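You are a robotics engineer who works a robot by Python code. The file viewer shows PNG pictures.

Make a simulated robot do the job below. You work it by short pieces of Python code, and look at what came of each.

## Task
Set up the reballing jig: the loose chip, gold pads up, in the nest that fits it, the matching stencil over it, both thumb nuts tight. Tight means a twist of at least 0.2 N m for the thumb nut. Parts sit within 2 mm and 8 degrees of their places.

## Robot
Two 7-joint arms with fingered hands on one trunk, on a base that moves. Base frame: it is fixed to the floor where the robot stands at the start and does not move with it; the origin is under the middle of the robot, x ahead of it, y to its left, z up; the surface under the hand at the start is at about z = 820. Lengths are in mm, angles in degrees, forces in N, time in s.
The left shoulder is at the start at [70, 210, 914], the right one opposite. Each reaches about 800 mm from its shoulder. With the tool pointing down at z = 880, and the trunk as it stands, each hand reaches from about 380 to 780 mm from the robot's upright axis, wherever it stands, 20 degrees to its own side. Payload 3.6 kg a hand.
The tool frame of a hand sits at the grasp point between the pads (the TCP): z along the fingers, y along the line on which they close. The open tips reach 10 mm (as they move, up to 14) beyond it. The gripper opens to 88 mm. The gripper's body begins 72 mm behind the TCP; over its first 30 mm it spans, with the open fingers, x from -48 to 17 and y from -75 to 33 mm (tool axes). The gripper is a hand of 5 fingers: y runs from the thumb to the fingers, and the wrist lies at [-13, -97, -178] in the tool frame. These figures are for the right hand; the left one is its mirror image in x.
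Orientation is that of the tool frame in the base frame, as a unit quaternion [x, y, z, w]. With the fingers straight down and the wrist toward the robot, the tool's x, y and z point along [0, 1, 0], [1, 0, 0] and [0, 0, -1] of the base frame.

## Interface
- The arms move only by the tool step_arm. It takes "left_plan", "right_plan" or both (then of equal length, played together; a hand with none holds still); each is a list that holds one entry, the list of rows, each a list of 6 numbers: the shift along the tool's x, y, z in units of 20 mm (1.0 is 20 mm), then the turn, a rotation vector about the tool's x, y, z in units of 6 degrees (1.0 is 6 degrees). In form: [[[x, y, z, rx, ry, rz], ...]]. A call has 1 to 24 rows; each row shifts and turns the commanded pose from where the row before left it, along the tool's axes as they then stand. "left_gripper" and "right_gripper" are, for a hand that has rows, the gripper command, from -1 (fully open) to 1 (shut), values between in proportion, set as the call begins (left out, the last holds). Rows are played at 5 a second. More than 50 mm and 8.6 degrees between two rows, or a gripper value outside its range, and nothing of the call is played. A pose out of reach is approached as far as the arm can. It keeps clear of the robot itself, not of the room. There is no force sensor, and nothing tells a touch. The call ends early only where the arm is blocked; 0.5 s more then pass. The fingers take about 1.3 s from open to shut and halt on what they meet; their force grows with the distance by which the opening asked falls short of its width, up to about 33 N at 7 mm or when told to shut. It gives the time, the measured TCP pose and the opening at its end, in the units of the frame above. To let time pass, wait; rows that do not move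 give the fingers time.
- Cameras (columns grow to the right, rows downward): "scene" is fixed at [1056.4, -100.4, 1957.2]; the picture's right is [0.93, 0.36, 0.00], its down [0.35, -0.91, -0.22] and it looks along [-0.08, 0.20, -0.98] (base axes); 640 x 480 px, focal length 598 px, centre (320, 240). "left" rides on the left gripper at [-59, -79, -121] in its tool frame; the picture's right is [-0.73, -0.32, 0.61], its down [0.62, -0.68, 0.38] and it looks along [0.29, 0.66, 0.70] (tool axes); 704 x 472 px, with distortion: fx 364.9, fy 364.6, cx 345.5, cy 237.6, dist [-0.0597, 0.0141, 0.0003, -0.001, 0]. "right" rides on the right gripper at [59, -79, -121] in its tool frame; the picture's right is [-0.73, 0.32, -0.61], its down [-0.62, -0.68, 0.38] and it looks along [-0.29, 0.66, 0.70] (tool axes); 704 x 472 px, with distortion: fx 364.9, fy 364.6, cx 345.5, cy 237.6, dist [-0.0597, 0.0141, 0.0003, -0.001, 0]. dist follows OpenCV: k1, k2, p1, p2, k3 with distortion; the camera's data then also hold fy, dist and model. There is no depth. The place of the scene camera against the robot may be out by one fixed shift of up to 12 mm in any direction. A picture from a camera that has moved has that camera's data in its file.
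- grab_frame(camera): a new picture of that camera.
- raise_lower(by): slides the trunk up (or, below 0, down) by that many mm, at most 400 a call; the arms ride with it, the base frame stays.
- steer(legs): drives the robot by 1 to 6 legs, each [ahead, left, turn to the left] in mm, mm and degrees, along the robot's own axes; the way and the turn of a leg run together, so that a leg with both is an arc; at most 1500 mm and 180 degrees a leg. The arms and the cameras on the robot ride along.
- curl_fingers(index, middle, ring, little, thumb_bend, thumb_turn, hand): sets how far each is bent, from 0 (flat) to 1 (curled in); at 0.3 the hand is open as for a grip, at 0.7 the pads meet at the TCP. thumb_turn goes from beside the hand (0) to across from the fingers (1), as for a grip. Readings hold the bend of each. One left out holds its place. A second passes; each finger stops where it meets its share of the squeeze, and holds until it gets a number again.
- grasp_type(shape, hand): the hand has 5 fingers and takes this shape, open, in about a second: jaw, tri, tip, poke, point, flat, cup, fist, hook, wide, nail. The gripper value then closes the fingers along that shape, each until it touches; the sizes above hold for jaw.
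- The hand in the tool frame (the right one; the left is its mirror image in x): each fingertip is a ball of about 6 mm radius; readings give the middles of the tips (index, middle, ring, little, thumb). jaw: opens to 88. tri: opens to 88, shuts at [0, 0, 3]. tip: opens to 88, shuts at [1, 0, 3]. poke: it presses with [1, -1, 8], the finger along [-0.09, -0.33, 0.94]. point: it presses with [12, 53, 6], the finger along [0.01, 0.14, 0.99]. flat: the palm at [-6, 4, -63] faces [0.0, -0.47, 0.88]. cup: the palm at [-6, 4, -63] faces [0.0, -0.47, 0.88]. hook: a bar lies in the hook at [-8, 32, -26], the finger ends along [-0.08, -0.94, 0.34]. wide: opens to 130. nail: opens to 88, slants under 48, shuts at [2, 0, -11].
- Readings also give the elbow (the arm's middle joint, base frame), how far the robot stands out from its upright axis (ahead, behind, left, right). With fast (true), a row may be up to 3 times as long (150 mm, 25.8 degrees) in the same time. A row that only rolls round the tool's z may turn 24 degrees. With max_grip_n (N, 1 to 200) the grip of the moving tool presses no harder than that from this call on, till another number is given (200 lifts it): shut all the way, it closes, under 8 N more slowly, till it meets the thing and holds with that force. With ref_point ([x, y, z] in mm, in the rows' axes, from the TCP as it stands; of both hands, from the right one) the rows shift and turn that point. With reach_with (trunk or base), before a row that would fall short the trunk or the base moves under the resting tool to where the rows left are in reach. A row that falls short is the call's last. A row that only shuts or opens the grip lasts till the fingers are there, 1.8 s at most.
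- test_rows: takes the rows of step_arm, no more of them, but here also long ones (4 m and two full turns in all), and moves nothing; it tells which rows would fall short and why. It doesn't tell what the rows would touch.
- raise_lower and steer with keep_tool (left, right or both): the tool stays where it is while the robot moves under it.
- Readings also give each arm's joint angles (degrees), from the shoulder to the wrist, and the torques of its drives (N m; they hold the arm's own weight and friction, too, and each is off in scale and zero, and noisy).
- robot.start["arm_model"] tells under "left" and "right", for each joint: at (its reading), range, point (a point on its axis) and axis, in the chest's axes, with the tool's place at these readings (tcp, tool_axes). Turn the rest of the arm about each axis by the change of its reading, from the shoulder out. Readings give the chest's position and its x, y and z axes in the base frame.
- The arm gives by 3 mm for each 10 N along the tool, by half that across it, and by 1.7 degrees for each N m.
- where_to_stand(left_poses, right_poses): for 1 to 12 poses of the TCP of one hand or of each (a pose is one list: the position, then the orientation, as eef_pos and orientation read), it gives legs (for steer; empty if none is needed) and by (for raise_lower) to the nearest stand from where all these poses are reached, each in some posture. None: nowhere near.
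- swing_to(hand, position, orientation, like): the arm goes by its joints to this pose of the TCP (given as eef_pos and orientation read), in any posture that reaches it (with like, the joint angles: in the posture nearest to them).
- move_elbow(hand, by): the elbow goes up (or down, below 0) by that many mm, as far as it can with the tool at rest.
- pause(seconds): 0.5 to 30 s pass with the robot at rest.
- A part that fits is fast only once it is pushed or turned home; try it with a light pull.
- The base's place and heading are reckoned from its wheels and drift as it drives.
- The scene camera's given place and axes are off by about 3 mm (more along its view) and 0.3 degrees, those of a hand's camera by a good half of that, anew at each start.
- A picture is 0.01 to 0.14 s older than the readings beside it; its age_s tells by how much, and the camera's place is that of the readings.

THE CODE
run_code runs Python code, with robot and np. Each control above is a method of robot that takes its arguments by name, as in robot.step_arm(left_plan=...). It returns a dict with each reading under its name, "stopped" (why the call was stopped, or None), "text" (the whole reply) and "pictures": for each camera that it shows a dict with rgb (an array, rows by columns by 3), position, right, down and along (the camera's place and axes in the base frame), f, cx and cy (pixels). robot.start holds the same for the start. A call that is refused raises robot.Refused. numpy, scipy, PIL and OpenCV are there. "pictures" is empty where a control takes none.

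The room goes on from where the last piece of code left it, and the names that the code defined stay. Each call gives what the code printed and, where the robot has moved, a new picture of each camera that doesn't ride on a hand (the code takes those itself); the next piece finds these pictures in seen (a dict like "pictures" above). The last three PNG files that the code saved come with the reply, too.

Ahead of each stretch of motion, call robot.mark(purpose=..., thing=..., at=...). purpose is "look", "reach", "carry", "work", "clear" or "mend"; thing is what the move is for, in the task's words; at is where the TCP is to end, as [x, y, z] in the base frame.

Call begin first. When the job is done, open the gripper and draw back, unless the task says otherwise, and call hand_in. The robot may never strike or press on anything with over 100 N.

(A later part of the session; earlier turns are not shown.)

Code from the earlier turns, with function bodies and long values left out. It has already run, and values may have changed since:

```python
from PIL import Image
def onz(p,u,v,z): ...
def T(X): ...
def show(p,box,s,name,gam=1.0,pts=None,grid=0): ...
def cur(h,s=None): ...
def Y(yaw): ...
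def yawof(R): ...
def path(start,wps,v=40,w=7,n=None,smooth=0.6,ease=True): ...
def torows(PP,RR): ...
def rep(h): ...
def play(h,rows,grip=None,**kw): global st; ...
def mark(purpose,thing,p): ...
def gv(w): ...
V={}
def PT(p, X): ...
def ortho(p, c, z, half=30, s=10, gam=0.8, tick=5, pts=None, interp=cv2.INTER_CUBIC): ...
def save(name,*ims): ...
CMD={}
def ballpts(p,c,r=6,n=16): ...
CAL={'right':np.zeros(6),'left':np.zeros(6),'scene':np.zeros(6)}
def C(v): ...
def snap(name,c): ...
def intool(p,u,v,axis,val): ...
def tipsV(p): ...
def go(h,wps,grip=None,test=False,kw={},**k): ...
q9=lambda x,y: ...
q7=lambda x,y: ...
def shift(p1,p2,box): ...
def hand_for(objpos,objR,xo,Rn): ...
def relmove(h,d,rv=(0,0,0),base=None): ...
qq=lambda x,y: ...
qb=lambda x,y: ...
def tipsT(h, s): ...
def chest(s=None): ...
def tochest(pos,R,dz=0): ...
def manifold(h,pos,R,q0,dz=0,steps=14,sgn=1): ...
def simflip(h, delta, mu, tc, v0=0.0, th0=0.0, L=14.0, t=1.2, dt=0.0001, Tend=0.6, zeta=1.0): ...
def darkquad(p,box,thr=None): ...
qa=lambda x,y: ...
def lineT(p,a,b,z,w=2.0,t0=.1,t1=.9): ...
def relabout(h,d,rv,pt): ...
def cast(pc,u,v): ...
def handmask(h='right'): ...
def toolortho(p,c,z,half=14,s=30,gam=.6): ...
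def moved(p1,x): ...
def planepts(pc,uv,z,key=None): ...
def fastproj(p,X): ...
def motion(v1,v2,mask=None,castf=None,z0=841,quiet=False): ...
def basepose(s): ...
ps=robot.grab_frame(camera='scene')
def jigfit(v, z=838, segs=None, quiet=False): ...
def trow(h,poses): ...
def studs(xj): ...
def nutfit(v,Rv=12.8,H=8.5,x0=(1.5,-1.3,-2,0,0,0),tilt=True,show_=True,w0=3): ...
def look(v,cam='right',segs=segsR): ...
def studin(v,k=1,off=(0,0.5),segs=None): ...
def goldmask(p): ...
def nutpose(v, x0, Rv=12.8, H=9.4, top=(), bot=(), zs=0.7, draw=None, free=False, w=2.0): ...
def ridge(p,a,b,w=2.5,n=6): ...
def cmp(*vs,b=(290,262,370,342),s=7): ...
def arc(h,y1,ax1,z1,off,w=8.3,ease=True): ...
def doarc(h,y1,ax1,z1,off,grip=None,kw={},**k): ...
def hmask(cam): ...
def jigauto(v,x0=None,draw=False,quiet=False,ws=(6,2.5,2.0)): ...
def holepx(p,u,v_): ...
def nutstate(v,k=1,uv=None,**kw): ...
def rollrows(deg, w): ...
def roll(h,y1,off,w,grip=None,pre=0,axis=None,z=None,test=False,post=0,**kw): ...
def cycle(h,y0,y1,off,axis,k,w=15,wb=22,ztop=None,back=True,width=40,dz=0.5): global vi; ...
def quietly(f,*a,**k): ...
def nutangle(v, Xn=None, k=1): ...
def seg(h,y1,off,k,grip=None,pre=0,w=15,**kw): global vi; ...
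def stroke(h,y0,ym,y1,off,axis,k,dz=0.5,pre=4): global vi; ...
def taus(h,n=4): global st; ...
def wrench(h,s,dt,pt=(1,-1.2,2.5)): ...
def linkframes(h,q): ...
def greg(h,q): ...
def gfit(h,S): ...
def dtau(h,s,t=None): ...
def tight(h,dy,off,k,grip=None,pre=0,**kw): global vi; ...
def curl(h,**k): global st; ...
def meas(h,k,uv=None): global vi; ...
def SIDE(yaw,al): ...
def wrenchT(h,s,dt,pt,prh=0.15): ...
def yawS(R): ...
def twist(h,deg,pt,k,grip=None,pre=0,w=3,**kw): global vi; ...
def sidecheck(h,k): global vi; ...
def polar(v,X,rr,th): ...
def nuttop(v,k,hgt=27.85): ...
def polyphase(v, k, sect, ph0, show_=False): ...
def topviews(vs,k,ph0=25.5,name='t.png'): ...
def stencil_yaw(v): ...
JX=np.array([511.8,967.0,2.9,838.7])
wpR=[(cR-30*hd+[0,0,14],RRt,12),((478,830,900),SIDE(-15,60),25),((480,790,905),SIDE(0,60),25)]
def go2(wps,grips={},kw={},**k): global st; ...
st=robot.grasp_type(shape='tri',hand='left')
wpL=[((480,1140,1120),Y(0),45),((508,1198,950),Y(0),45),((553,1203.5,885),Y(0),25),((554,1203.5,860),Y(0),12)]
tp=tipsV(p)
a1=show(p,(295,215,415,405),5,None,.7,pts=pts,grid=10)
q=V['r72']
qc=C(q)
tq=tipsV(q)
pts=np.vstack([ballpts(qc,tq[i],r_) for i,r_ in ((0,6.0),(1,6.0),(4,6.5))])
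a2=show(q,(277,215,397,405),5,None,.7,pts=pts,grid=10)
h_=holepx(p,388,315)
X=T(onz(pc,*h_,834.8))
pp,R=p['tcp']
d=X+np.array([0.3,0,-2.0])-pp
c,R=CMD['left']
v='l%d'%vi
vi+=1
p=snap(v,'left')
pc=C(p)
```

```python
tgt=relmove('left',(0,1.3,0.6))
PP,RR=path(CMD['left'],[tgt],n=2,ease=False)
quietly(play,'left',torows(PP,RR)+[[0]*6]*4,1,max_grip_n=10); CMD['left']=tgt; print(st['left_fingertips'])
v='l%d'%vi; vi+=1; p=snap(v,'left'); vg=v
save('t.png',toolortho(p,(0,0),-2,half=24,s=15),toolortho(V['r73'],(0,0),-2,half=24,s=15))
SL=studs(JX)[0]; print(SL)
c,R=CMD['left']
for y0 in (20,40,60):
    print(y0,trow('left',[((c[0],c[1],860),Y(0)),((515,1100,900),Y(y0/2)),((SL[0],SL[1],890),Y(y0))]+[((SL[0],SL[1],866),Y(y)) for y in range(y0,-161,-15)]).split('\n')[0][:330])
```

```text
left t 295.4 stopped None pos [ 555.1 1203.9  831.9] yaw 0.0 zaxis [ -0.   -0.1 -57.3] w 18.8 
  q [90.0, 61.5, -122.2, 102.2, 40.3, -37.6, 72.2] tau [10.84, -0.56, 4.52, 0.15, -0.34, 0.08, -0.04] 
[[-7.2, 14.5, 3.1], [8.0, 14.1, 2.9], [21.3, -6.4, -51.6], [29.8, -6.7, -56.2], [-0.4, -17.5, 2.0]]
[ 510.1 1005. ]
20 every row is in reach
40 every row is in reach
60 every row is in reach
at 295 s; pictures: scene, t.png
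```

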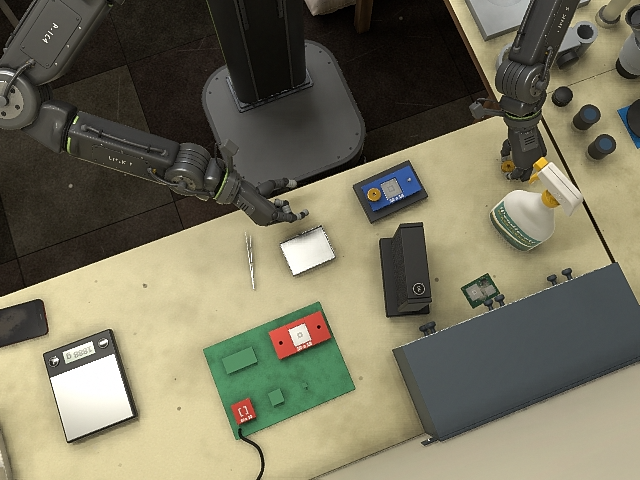

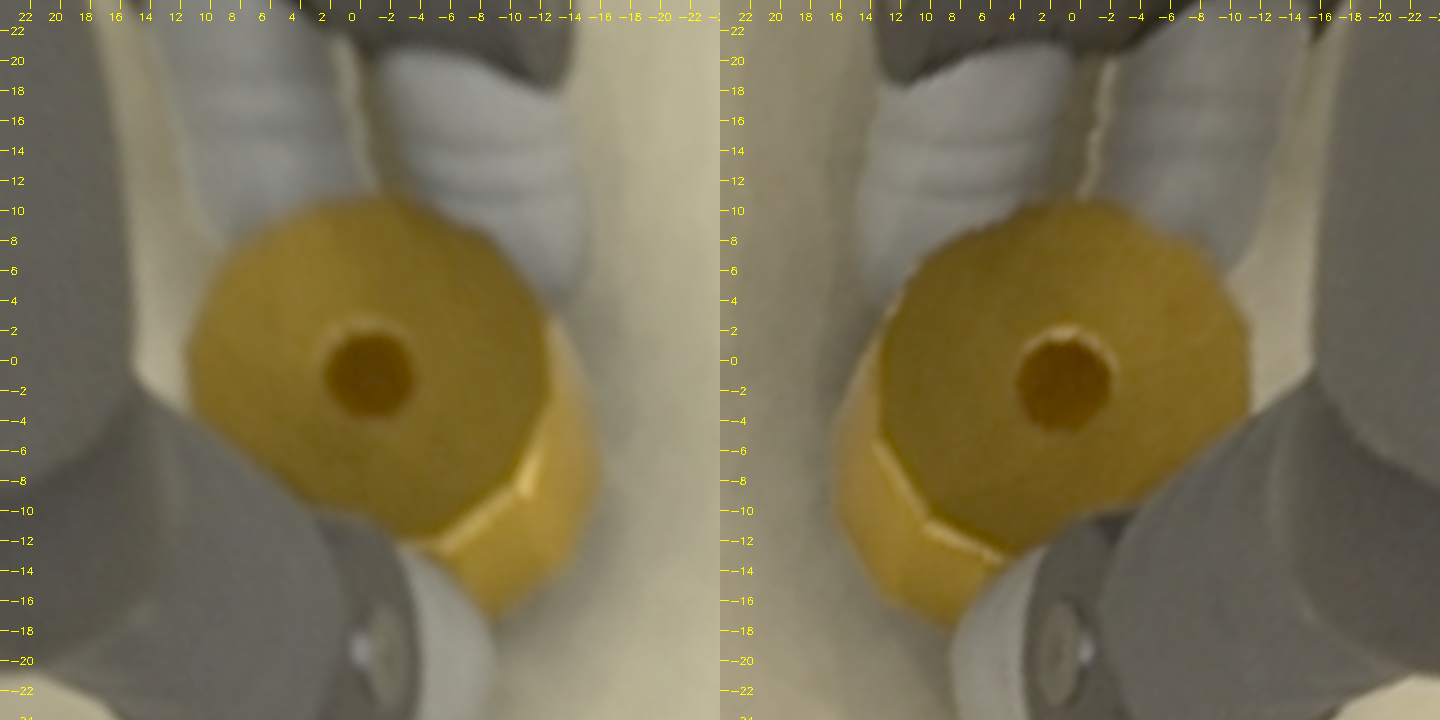

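```python
sc=robot.grab_frame(camera='scene')['pictures']['scene']
a1=show(ps['pictures']['scene'],(500,140,600,240),7,None,.8,grid=10)
a2=show(V['l64'],(280,260,380,360),7,None,.8,grid=10,pts=PT(C('l64'),[(612,1148,1080)]))
save('t.png',a1,a2)
print({k:np.round(v_,2).tolist() for k,v_ in CAL.items()})
sp=ps['pictures']['scene']
for z in (1040,1060,1080,1100): print(z,T(onz(sp,541,161,z)),T(onz(sp,580,204,z)))
print(T(onz(sp,508,166.5,834.8)),T(onz(sp,462.5,222.5,834.8)))
```

```text
{'right': [-1.26, 1.04, -2.45, -0.23, 0.03, -0.06], 'left': [1.83, 1.07, -1.78, 0.03, 0.12, -0.03], 'scene': [0.88, -0.31, -1.2, -0.04, -0.02, 0.84]}
1040 [ 602.4 1169.3 1040. ] [ 690.2 1195.8 1040. ]
1060 [ 606.4 1159.4 1060. ] [ 692.2 1185.3 1060. ]
1080 [ 610.3 1149.5 1080. ] [ 694.3 1174.8 1080. ]
1100 [ 614.3 1139.6 1100. ] [ 696.3 1164.4 1100. ]
[ 548.6 1205.1  834.8] [ 620.4 1074.5  834.8]
at 295 s; pictures: t.png
```

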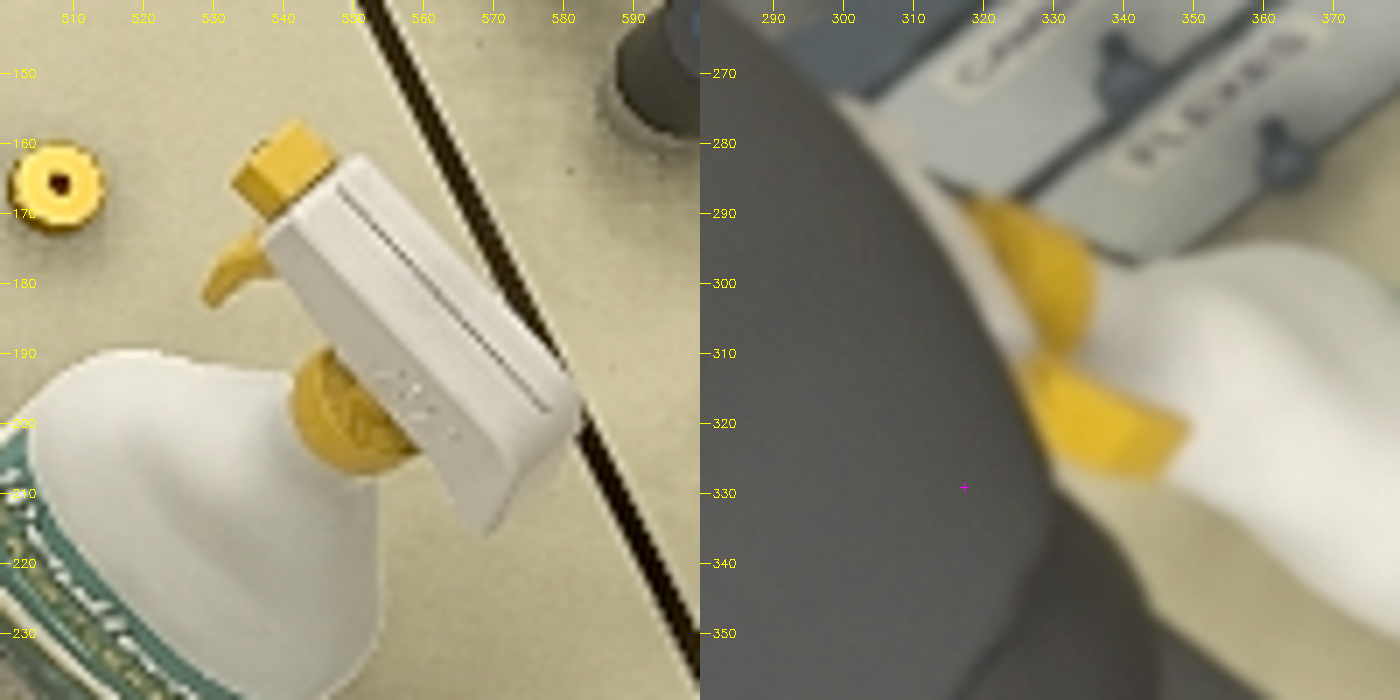

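```python
mark('carry','second thumb nut',(510.5,1005.5,875))
c,R=CMD['left']
wp=[(c+np.array([0,0,22]),R,9),((522,1130,893),Y(15),28),((511,1020,899),Y(46),28),((510.7,1005.5,891),Y(50),8)]
quietly(go,'left',wp,w=8,smooth=0.5)
v='l%d'%vi; vi+=1; p=snap(v,'left'); pc=C(p); print(v,p['tcp'][0],yawof(p['tcp'][1]),p['tcp'][1][:,2]*57.3,st['left_fingertips'])
x=jigauto(v,draw=True)
save('t.png',toolortho(p,(-3,-5),-2,half=24,s=15),toolortho(V[vg],(-3,-5),-2,half=24,s=15))
save('o.png',ortho(pc,(512,967),x[3]+13.3,half=70,s=7,gam=.7,tick=10,pts=studs(x)))
```

```text
left t 299.1 stopped None pos [ 509.4 1006.4  893.2] yaw 49.9 zaxis [ -0.    0.1 -57.3] w 16.9 
  q [107.6, 14.6, -132.2, 107.7, 71.2, -78.7, 145.7] tau [14.58, 0.66, 3.54, -1.27, -0.46, -0.37, -0.05] 
  cmd [ 510.7 1005.5  891. ] err [-1.3  0.9  2.2]
l125 [ 509.1 1005.8  892.6] 49.899778700190474 [ -0.    0.1 -57.3] [[-7.2, 14.5, 3.1], [6.9, 14.8, 2.6], [21.2, -4.1, -55.5], [31.4, -5.4, -58.9], [-0.9, -16.6, 3.4]]
l125 jig [514.02, 965.92, 3.1, 836.3] n [3, 30, 39, 57] med 0.02
at 299 s; pictures: scene, r.png, t.png, o.png
```

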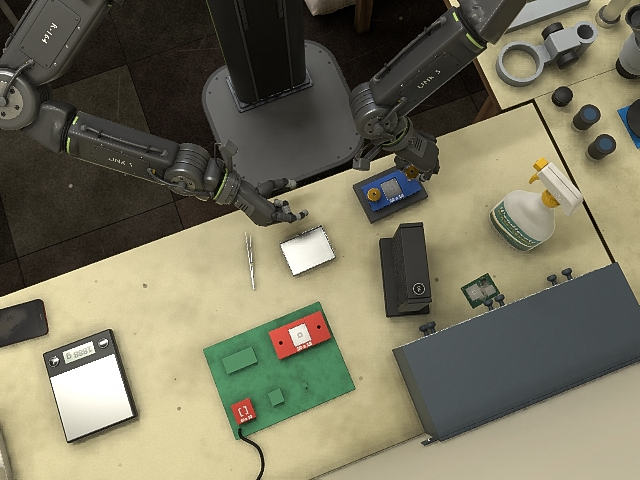

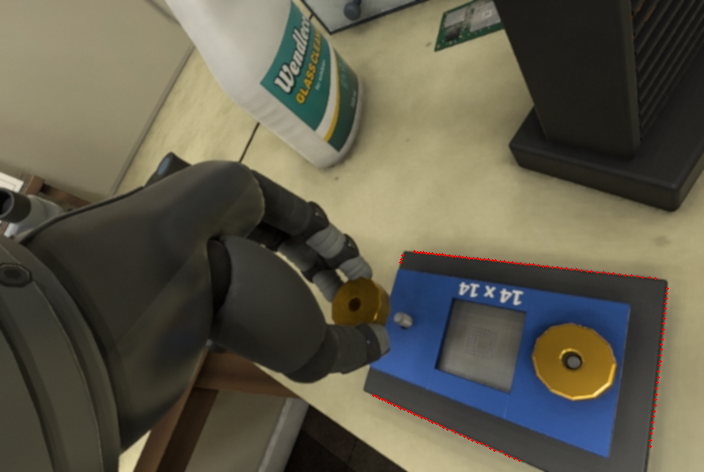

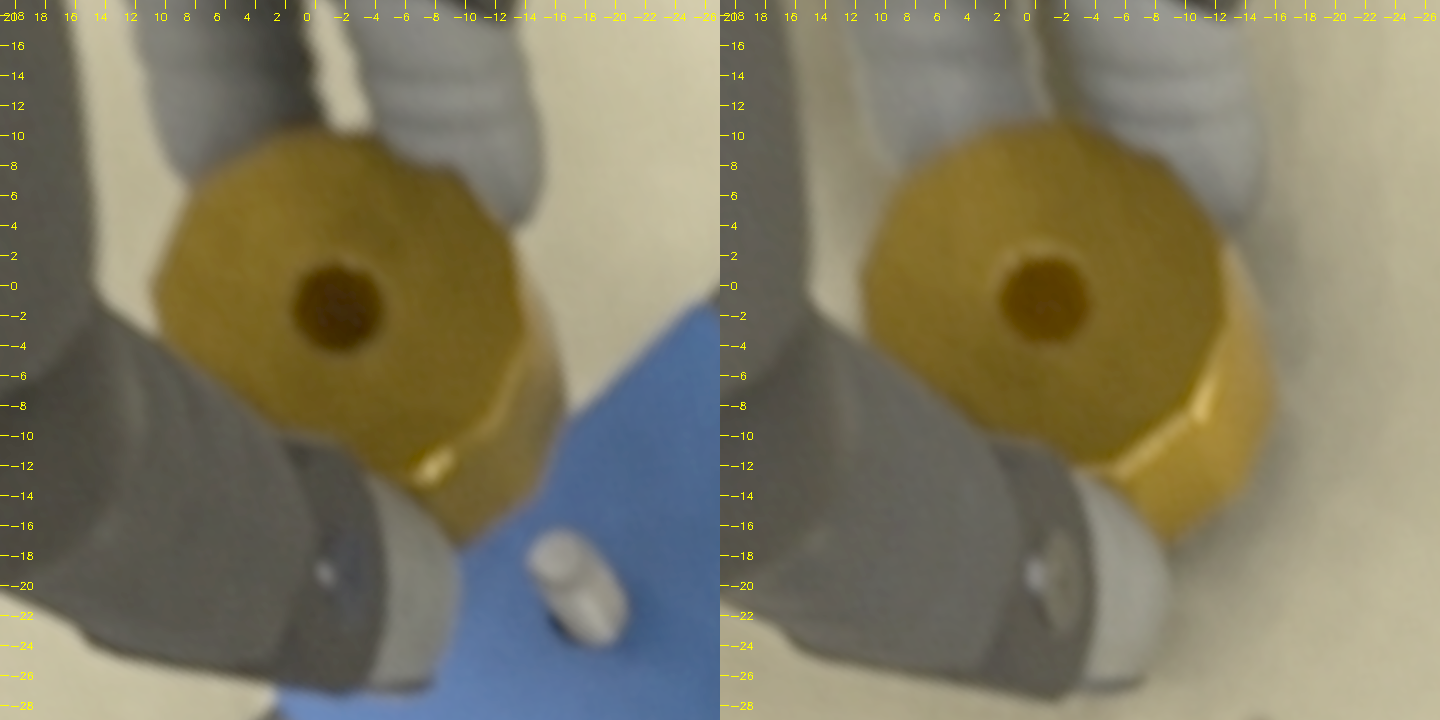

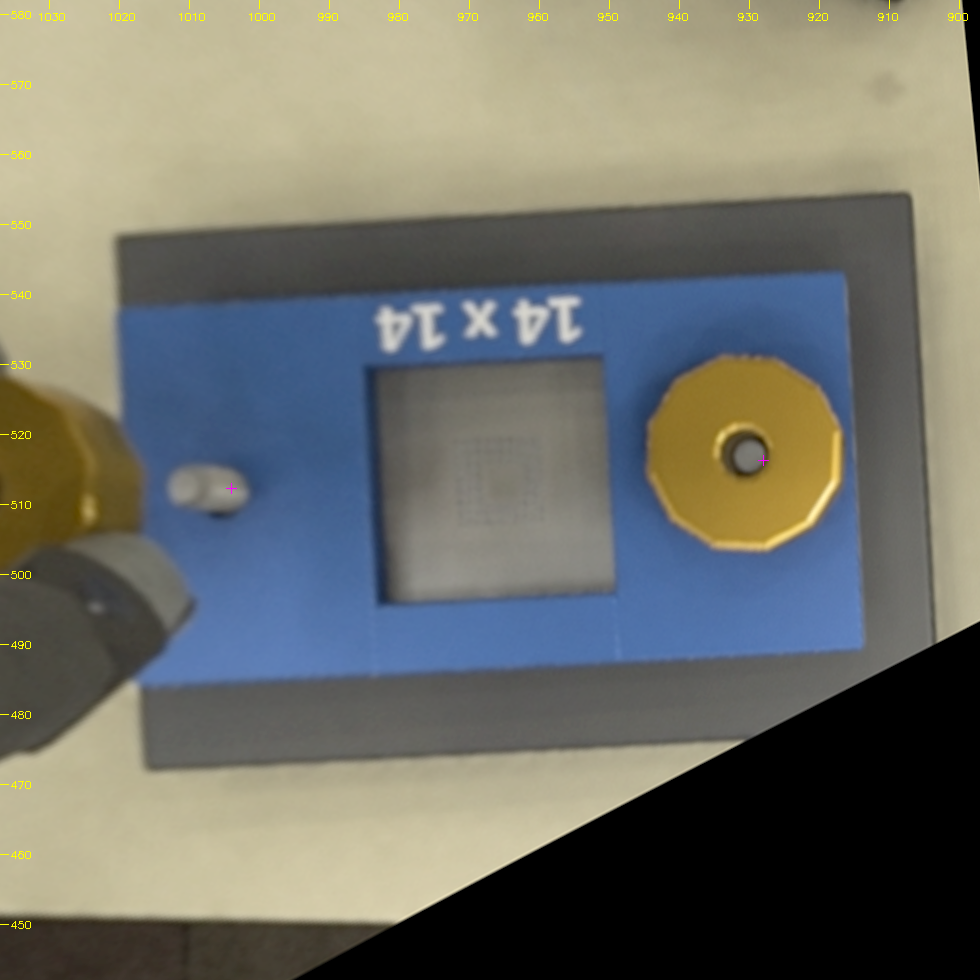

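```python
JX=x.copy(); JXL=x.copy()
def studL(v):
    x=jigauto(v); pp,R=V[v]['tcp']; s=studs(x)[0]+np.array([0.1,0.8]); t=R.T@(np.r_[s,x[3]+23.5]-pp)
    h_=holepx(V[v],354,304); print('   stud tip in tool',t.round(2).tolist(),'| nut hole px',h_.round(2).tolist(),'at z=-0.7:',intool(C(v),*h_,2,-0.7).round(2).tolist()); return t
t=studL(v)
quietly(go,'left',[relmove('left',(-2.0,1.6,10)),relmove('left',(-2.0,1.6,17.0))],v=5,smooth=0.3)
v='l%d'%vi; vi+=1; p=snap(v,'left'); t=studL(v)
save('t.png',toolortho(p,(-3,-5),-2,half=24,s=15))
```

```text
l125 jig [514.02, 965.92, 3.1, 836.3] n [3, 30, 39, 57] med 0.02
   stud tip in tool [-3.18, 1.11, 32.81] | nut hole px [354.21, 304.2] at z=-0.7: [-0.93, -0.81, -0.7]
left t 300.8 stopped None pos [ 513.9 1007.4  874.4] yaw 49.9 zaxis [ -0.    0.1 -57.3] w 16.9 
  q [105.9, 12.9, -134.6, 105.3, 70.2, -76.3, 146.7] tau [13.76, 0.73, 3.28, -1.2, -0.49, -0.32, -0.07] 
  cmd [ 513.3 1005.4  874. ] err [0.6 1.9 0.4]
l126 jig [514.43, 966.23, 3.1, 835.65] n [30, 33, 57] med 0.02
   stud tip in tool [-0.4, -1.88, 14.83] | nut hole px [354.25, 304.2] at z=-0.7: [-0.95, -0.82, -0.7]
at 301 s; pictures: scene, t.png
```

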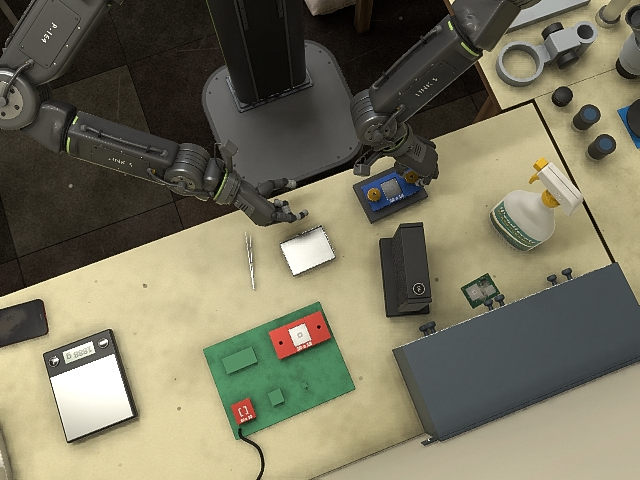

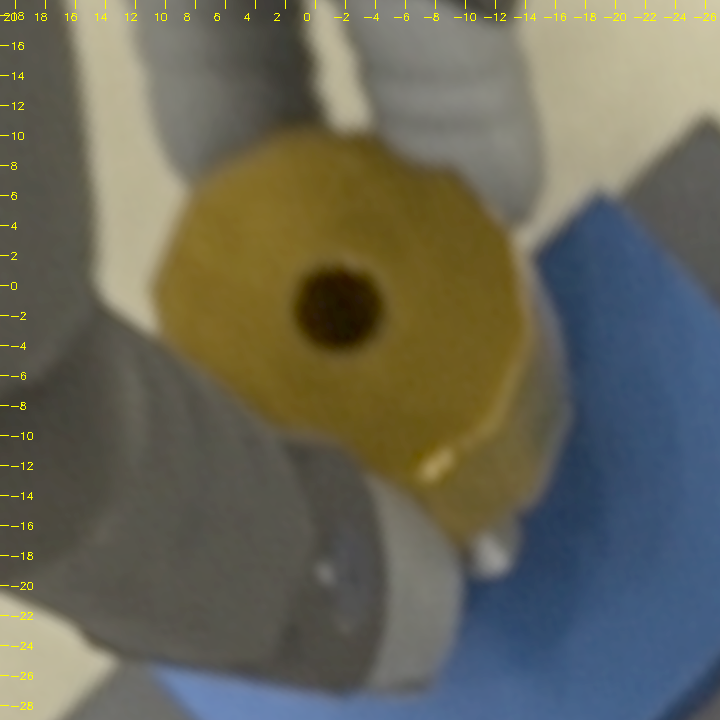

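```python
quietly(go,'left',[relmove('left',(0.5,-0.9,0.6)),relmove('left',(0.5,-0.9,3.4))],v=1.5,smooth=0.2)
v0=v; v='l%d'%vi; vi+=1; p=snap(v,'left'); t=studL(v)
BL=(321,262,401,342)
cmp(v0,v,b=BL,s=8)
```

```text
left t 301.9 stopped None pos [ 512.7 1007.2  873.4] yaw 49.9 zaxis [ -0.    0.1 -57.3] w 17.5 
  q [105.6, 12.8, -134.6, 105.5, 69.9, -76.3, 147.1] tau [12.94, 0.87, 2.85, -0.56, -0.21, -0.37, -0.03] 
  cmd [ 512.3 1005.1  870.6] err [0.4 2.2 2.8]
l127 jig [514.45, 965.97, 3.1, 836.97] n [30, 36, 57] med 0.02
   stud tip in tool [-1.06, -0.44, 12.8] | nut hole px [352.26, 303.78] at z=-0.7: [-0.16, -0.04, -0.7]
at 302 s; pictures: scene, t.png
```

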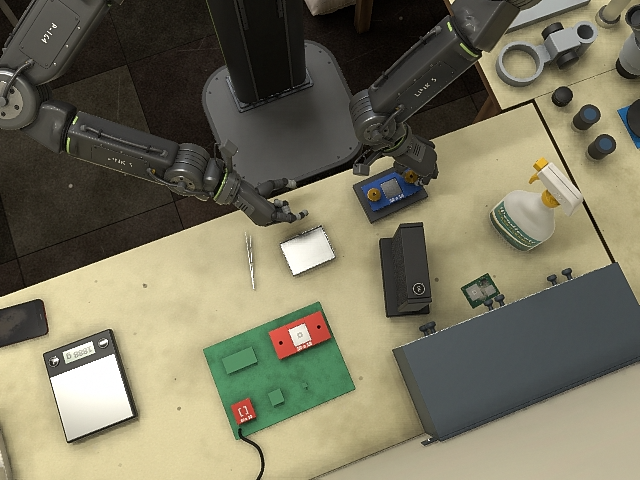

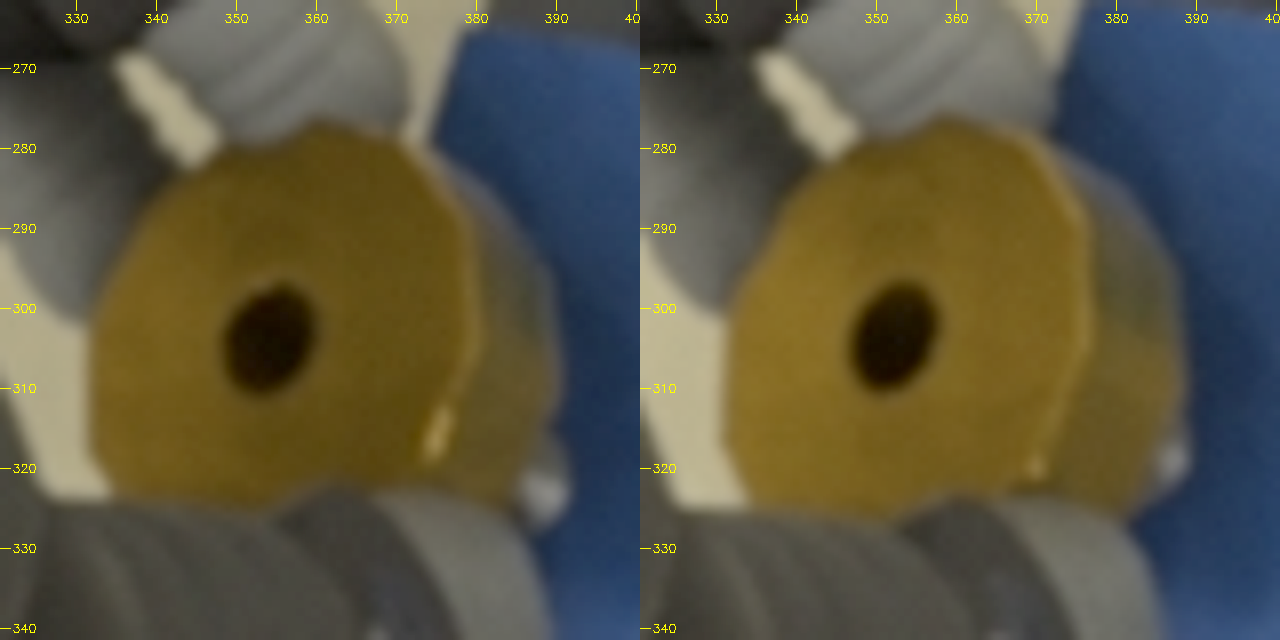

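```python
mark('work','second thumb nut',(512.5,1005.5,868))
quietly(go,'left',[relmove('left',(-0.7,-0.25,0.3))],v=1.0)
v1=v; v='l%d'%vi; vi+=1; p=snap(v,'left'); t=studL(v)
cmp(v0,v1,v,b=BL,s=7)
```

```text
left t 302.8 stopped None pos [ 512.4 1005.5  871.7] yaw 49.9 zaxis [ -0.    0.1 -57.3] w 18.5 
  q [105.4, 12.6, -134.6, 105.2, 70.0, -76.3, 147.1] tau [13.68, -0.42, 3.32, -0.72, -0.47, -0.46, -0.01] 
  cmd [ 512.7 1004.4  870.3] err [-0.3  1.   1.4]
l128 jig [514.19, 965.4, 3.12, 835.96] n [30, 36, 57] med 0.02
   stud tip in tool [-0.25, -0.18, 11.68] | nut hole px [353.8, 303.13] at z=-0.7: [-0.95, -0.26, -0.7]
at 303 s; pictures: scene, t.png
```

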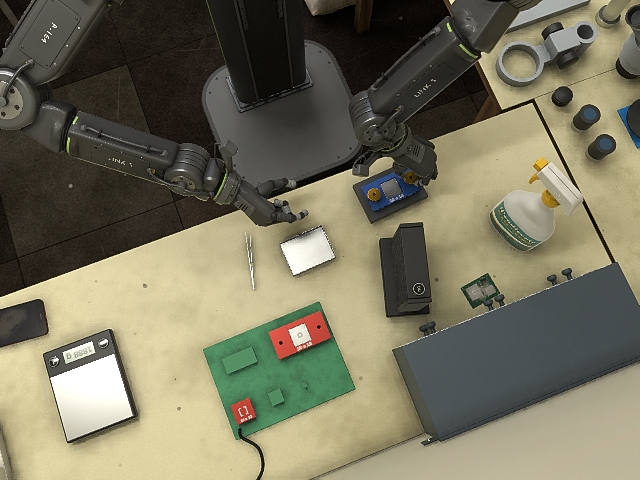

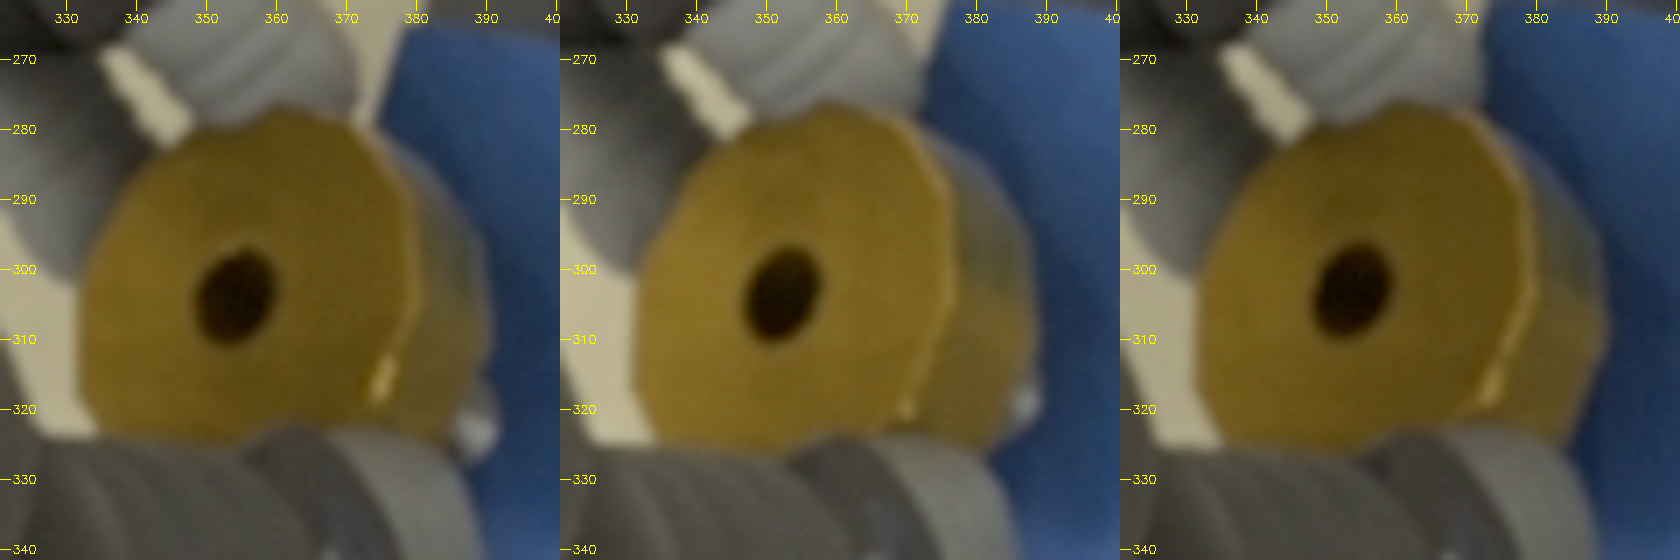

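```python
quietly(go,'left',[relmove('left',(0.15,0,5.2))],v=1.8)
v1=v; v='l%d'%vi; vi+=1; p=snap(v,'left'); t=studL(v); r=nutstate(v,k=0); nutangle(v,r)
cmp(v0,v1,v,b=BL,s=7)
```

```text
left t 304.4 stopped None pos [ 513.7 1005.2  867.5] yaw 49.9 zaxis [ -0.    0.2 -57.3] w 17.6 
  q [104.8, 12.4, -134.7, 104.7, 69.5, -76.2, 147.3] tau [13.22, 0.99, 2.98, -1.13, -0.36, -0.23, -0.04] 
  cmd [ 512.6 1004.5  865.1] err [1.1 0.7 2.4]
l129 jig [514.74, 965.8, 3.1, 836.15] n [30, 36, 57] med 0.02
   stud tip in tool [-0.12, 0.1, 8.12] | nut hole px [352.87, 304.72] at z=-0.7: [-0.26, -0.61, -0.7]
l129 jig [514.74, 965.8, 3.1, 836.15] n [30, 36, 57] med 0.02
   hole px [352.9 304.7] nut top above jig 32.47 miss 0.25 | nut in tool [-0.33, -0.71, -0.85] | tcp above jig 31.62
   nut phase table 13.5  rel hand 23.6  (contrast 0.068)
at 304 s; pictures: scene, t.png
```

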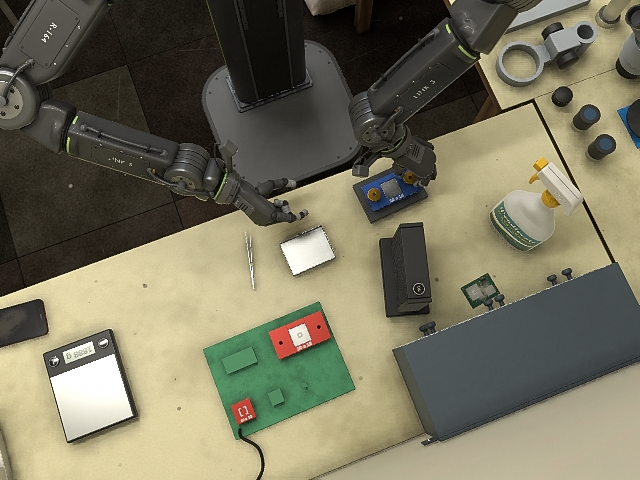

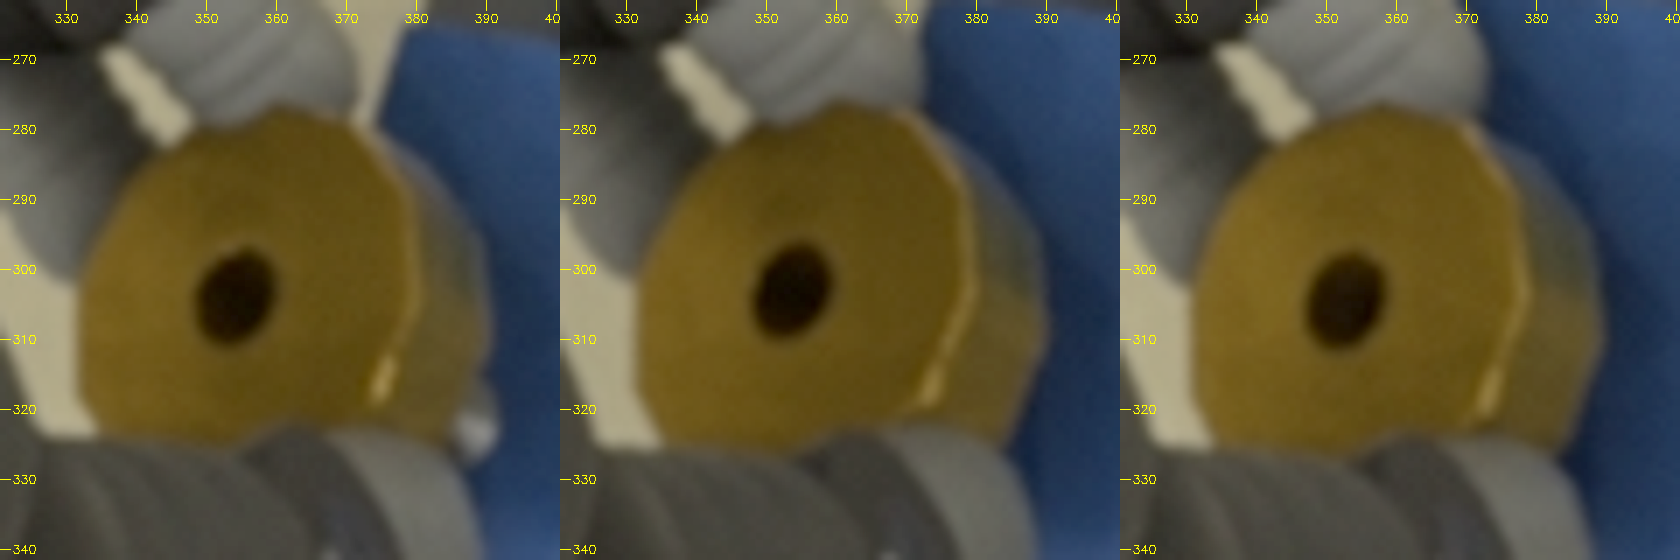

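```python
OFFL=(-0.8,-1.2)
quietly(doarc,'left',-80,(512.6,1002.9),864.4,OFFL)
v='l%d'%vi; vi+=1; p=snap(v,'left'); r=nutstate(v,k=0,draw=True); nutangle(v,r); print(p['tcp'][0],st['left_fingertips'])
sc=robot.grab_frame(camera='scene')['pictures']['scene']; show(sc,(340,0,640,260),4,'s.png',.8)
cmp('l129',v,b=BL,s=7)
```

```text
left t 308.4 stopped None pos [ 513.7 1003.5  867.2] yaw -79.7 zaxis [  0.2  -0.1 -57.3] w 16.7 
  q [91.5, 43.1, -117.7, 97.1, 116.3, -32.2, -45.7] tau [11.78, -1.63, 4.32, 0.33, 0.25, 0.11, -0.06] 
  cmd [ 513.6 1001.9  864.4]
l130 jig [513.59, 966.04, 3.07, 836.95] n [3, 27, 57] med 0.03
   hole px [354.1 303.4] nut top above jig 31.66 miss 0.46 | nut in tool [-1.55, -1.15, -1.77] | tcp above jig 29.90
   nut phase table 11.5  rel hand 1.3  (contrast 0.063)
[ 513.2 1002.9  866.8] [[-7.3, 14.3, 3.7], [7.5, 12.8, 3.5], [21.2, -4.1, -55.5], [31.4, -5.4, -58.9], [-1.1, -17.1, 3.0]]
at 308 s; pictures: scene, r.png, s.png, t.png
```

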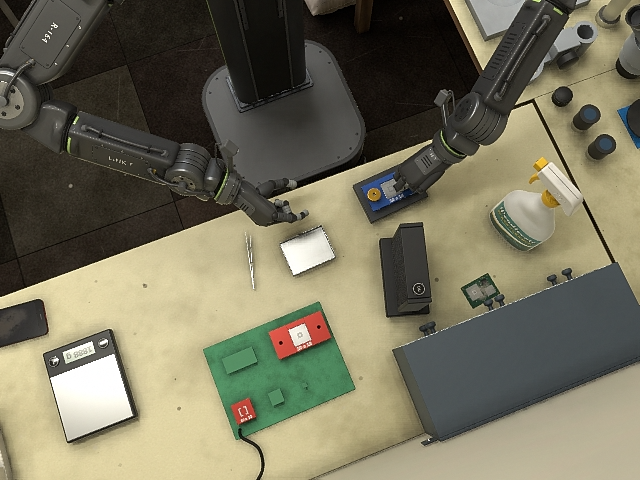

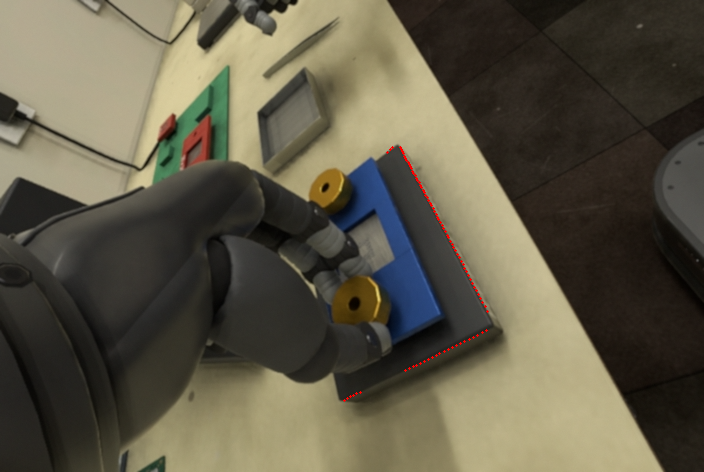

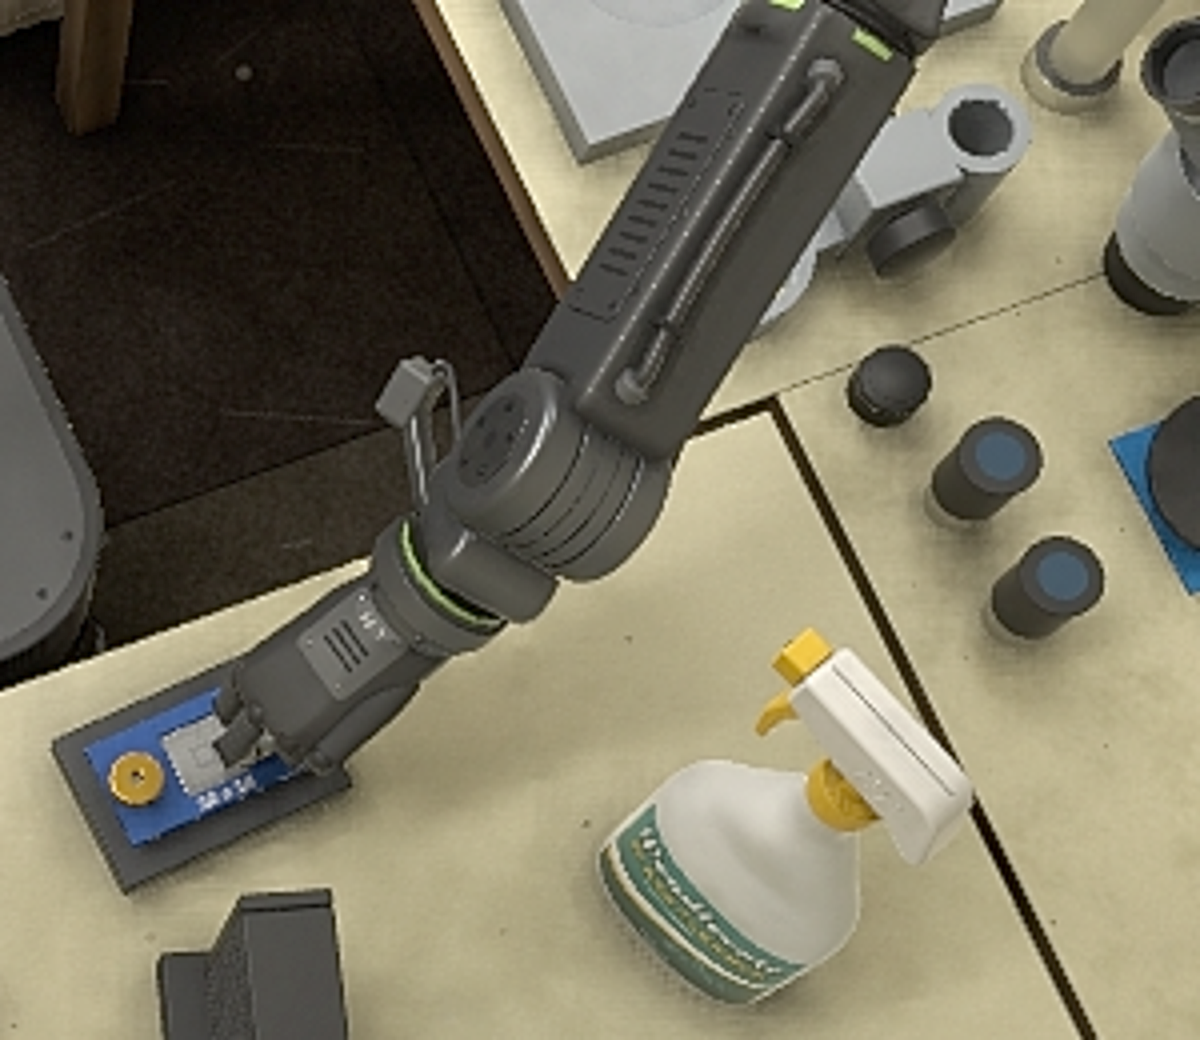

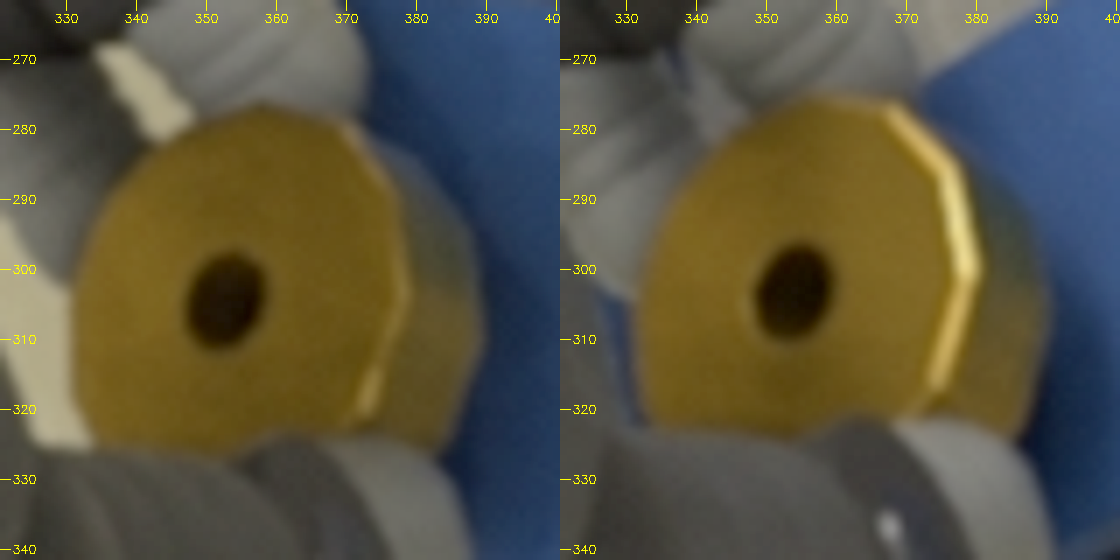

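```python
JX=np.array([514.2,965.9,3.1,836.4])
quietly(doarc,'left',-100,(512.6,1003.0),864.4,OFFL)
AXL=(512.6,1003.1)
r=seg('left',50,OFFL,0,grip=gv(40),pre=3,w=22,axis=AXL,z=865.4); last=r[1][2]-r[0][3]
for i in range(2):
    x,X=quietly(cycle,'left',50,-100,OFFL,AXL,0,dz=0.42)
    hgt=X[2]-x[3]
    if abs(x[2]-3.1)>0.6 or not (0.15<last-hgt<0.7) or st['stopped']: print('STOP'); break
    last=hgt
cmp('l131','l%d'%(vi-2),'l%d'%(vi-1),b=(311,250,421,360),s=5)
```

```text
left t 309.7 stopped None pos [ 512.7 1003.3  867. ] yaw -100.1 zaxis [  0.2  -0.3 -57.3] w 17.2 
  q [86.2, 39.9, -109.4, 87.8, 125.9, -49.3, -71.9] tau [12.47, -2.07, 4.42, 0.23, 0.57, 0.13, -0.07] 
  cmd [ 513.2 1001.7  864.4]
left t 314.1 stopped None pos [ 511.7 1005.1  865.6] yaw 49.9 zaxis [  0.   -0.1 -57.3] w 39.6 
  q [101.0, 16.0, -129.5, 105.1, 66.0, -81.0, 145.3] tau [14.06, -0.71, 3.71, -0.87, -0.29, -0.41, -0.05] 
l131 jig [514.48, 965.28, 3.11, 836.35] n [30, 36, 57] med 0.02
   hole px [351.6 303. ] nut top above jig 32.06 miss 0.28 | nut in tool [-0.61, -0.3, -1.87] | tcp above jig 30.19
   nut phase table 18.5  rel hand 28.7  (contrast 0.110)
   yaw rel jig 46.69
left t 318.6 stopped None pos [ 512.2 1002.1  867.1] yaw -99.9 zaxis [ -0.2  -0.2 -57.3] w 17.9 
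  q [83.5, 40.2, -106.2, 87.5, 123.2, -50.7, -70.7] tau [13.48, -2.61, 5.44, 1.7, 1.38, -0.17, 0.04] 
l132 jig [514.46, 965.52, 3.17, 838.15] n [3, 3, 29, 57] med 0.02
   hole px [353.2 304.3] nut top above jig 31.21 miss 0.61 | nut in tool [-1.07, -1.36, -1.92] | tcp above jig 29.30
left t 322.8 stopped None pos [ 510.8 1005.   866.2] yaw 49.9 zaxis [  0.   -0.2 -57.3] w 39.8 
  q [100.9, 16.1, -129.4, 105.2, 65.8, -81.1, 145.5] tau [13.83, -0.6, 3.79, -0.84, -0.33, -0.4, -0.06] 
l133 jig [513.45, 964.97, 3.16, 835.81] n [30, 33, 57] med 0.02
   hole px [352.9 302.4] nut top above jig 31.69 miss 0.22 | nut in tool [-0.93, -0.03, -1.16] | tcp above jig 30.53
left t 327.0 stopped None pos [ 513.3 1004.5  865.7] yaw -100.0 zaxis [ -0.2  -0.2 -57.3] w 19.4 
  q [84.2, 40.1, -107.0, 87.1, 124.1, -50.6, -71.2] tau [15.13, -1.72, 6.33, -0.46, 0.63, 0.85, -0.17] 
l134 jig [514.23, 966.53, 3.09, 837.66] n [3, 3, 30, 57] med 0.03
   hole px [352.5 302.3] nut top above jig 30.77 miss 0.61 | nut in tool [-1.35, -0.64, -2.33] | tcp above jig 28.44
left t 331.0 stopped None pos [ 511.9 1004.   867. ] yaw 50.1 zaxis [ -0.2  -0.1 -57.3] w 40.2 
  q [100.4, 15.8, -129.3, 104.7, 65.9, -81.2, 145.5] tau [13.64, -0.69, 3.66, -0.71, -0.31, -0.41, -0.05] 
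l135 jig [514.2, 966.0, 3.14, 836.26] n [30, 33, 57] med 0.02
   hole px [350.7 301.2] nut top above jig 31.32 miss 0.20 | nut in tool [-0.3, 1.0, -1.42] | tcp above jig 29.90
at 331 s; pictures: scene, t.png
```

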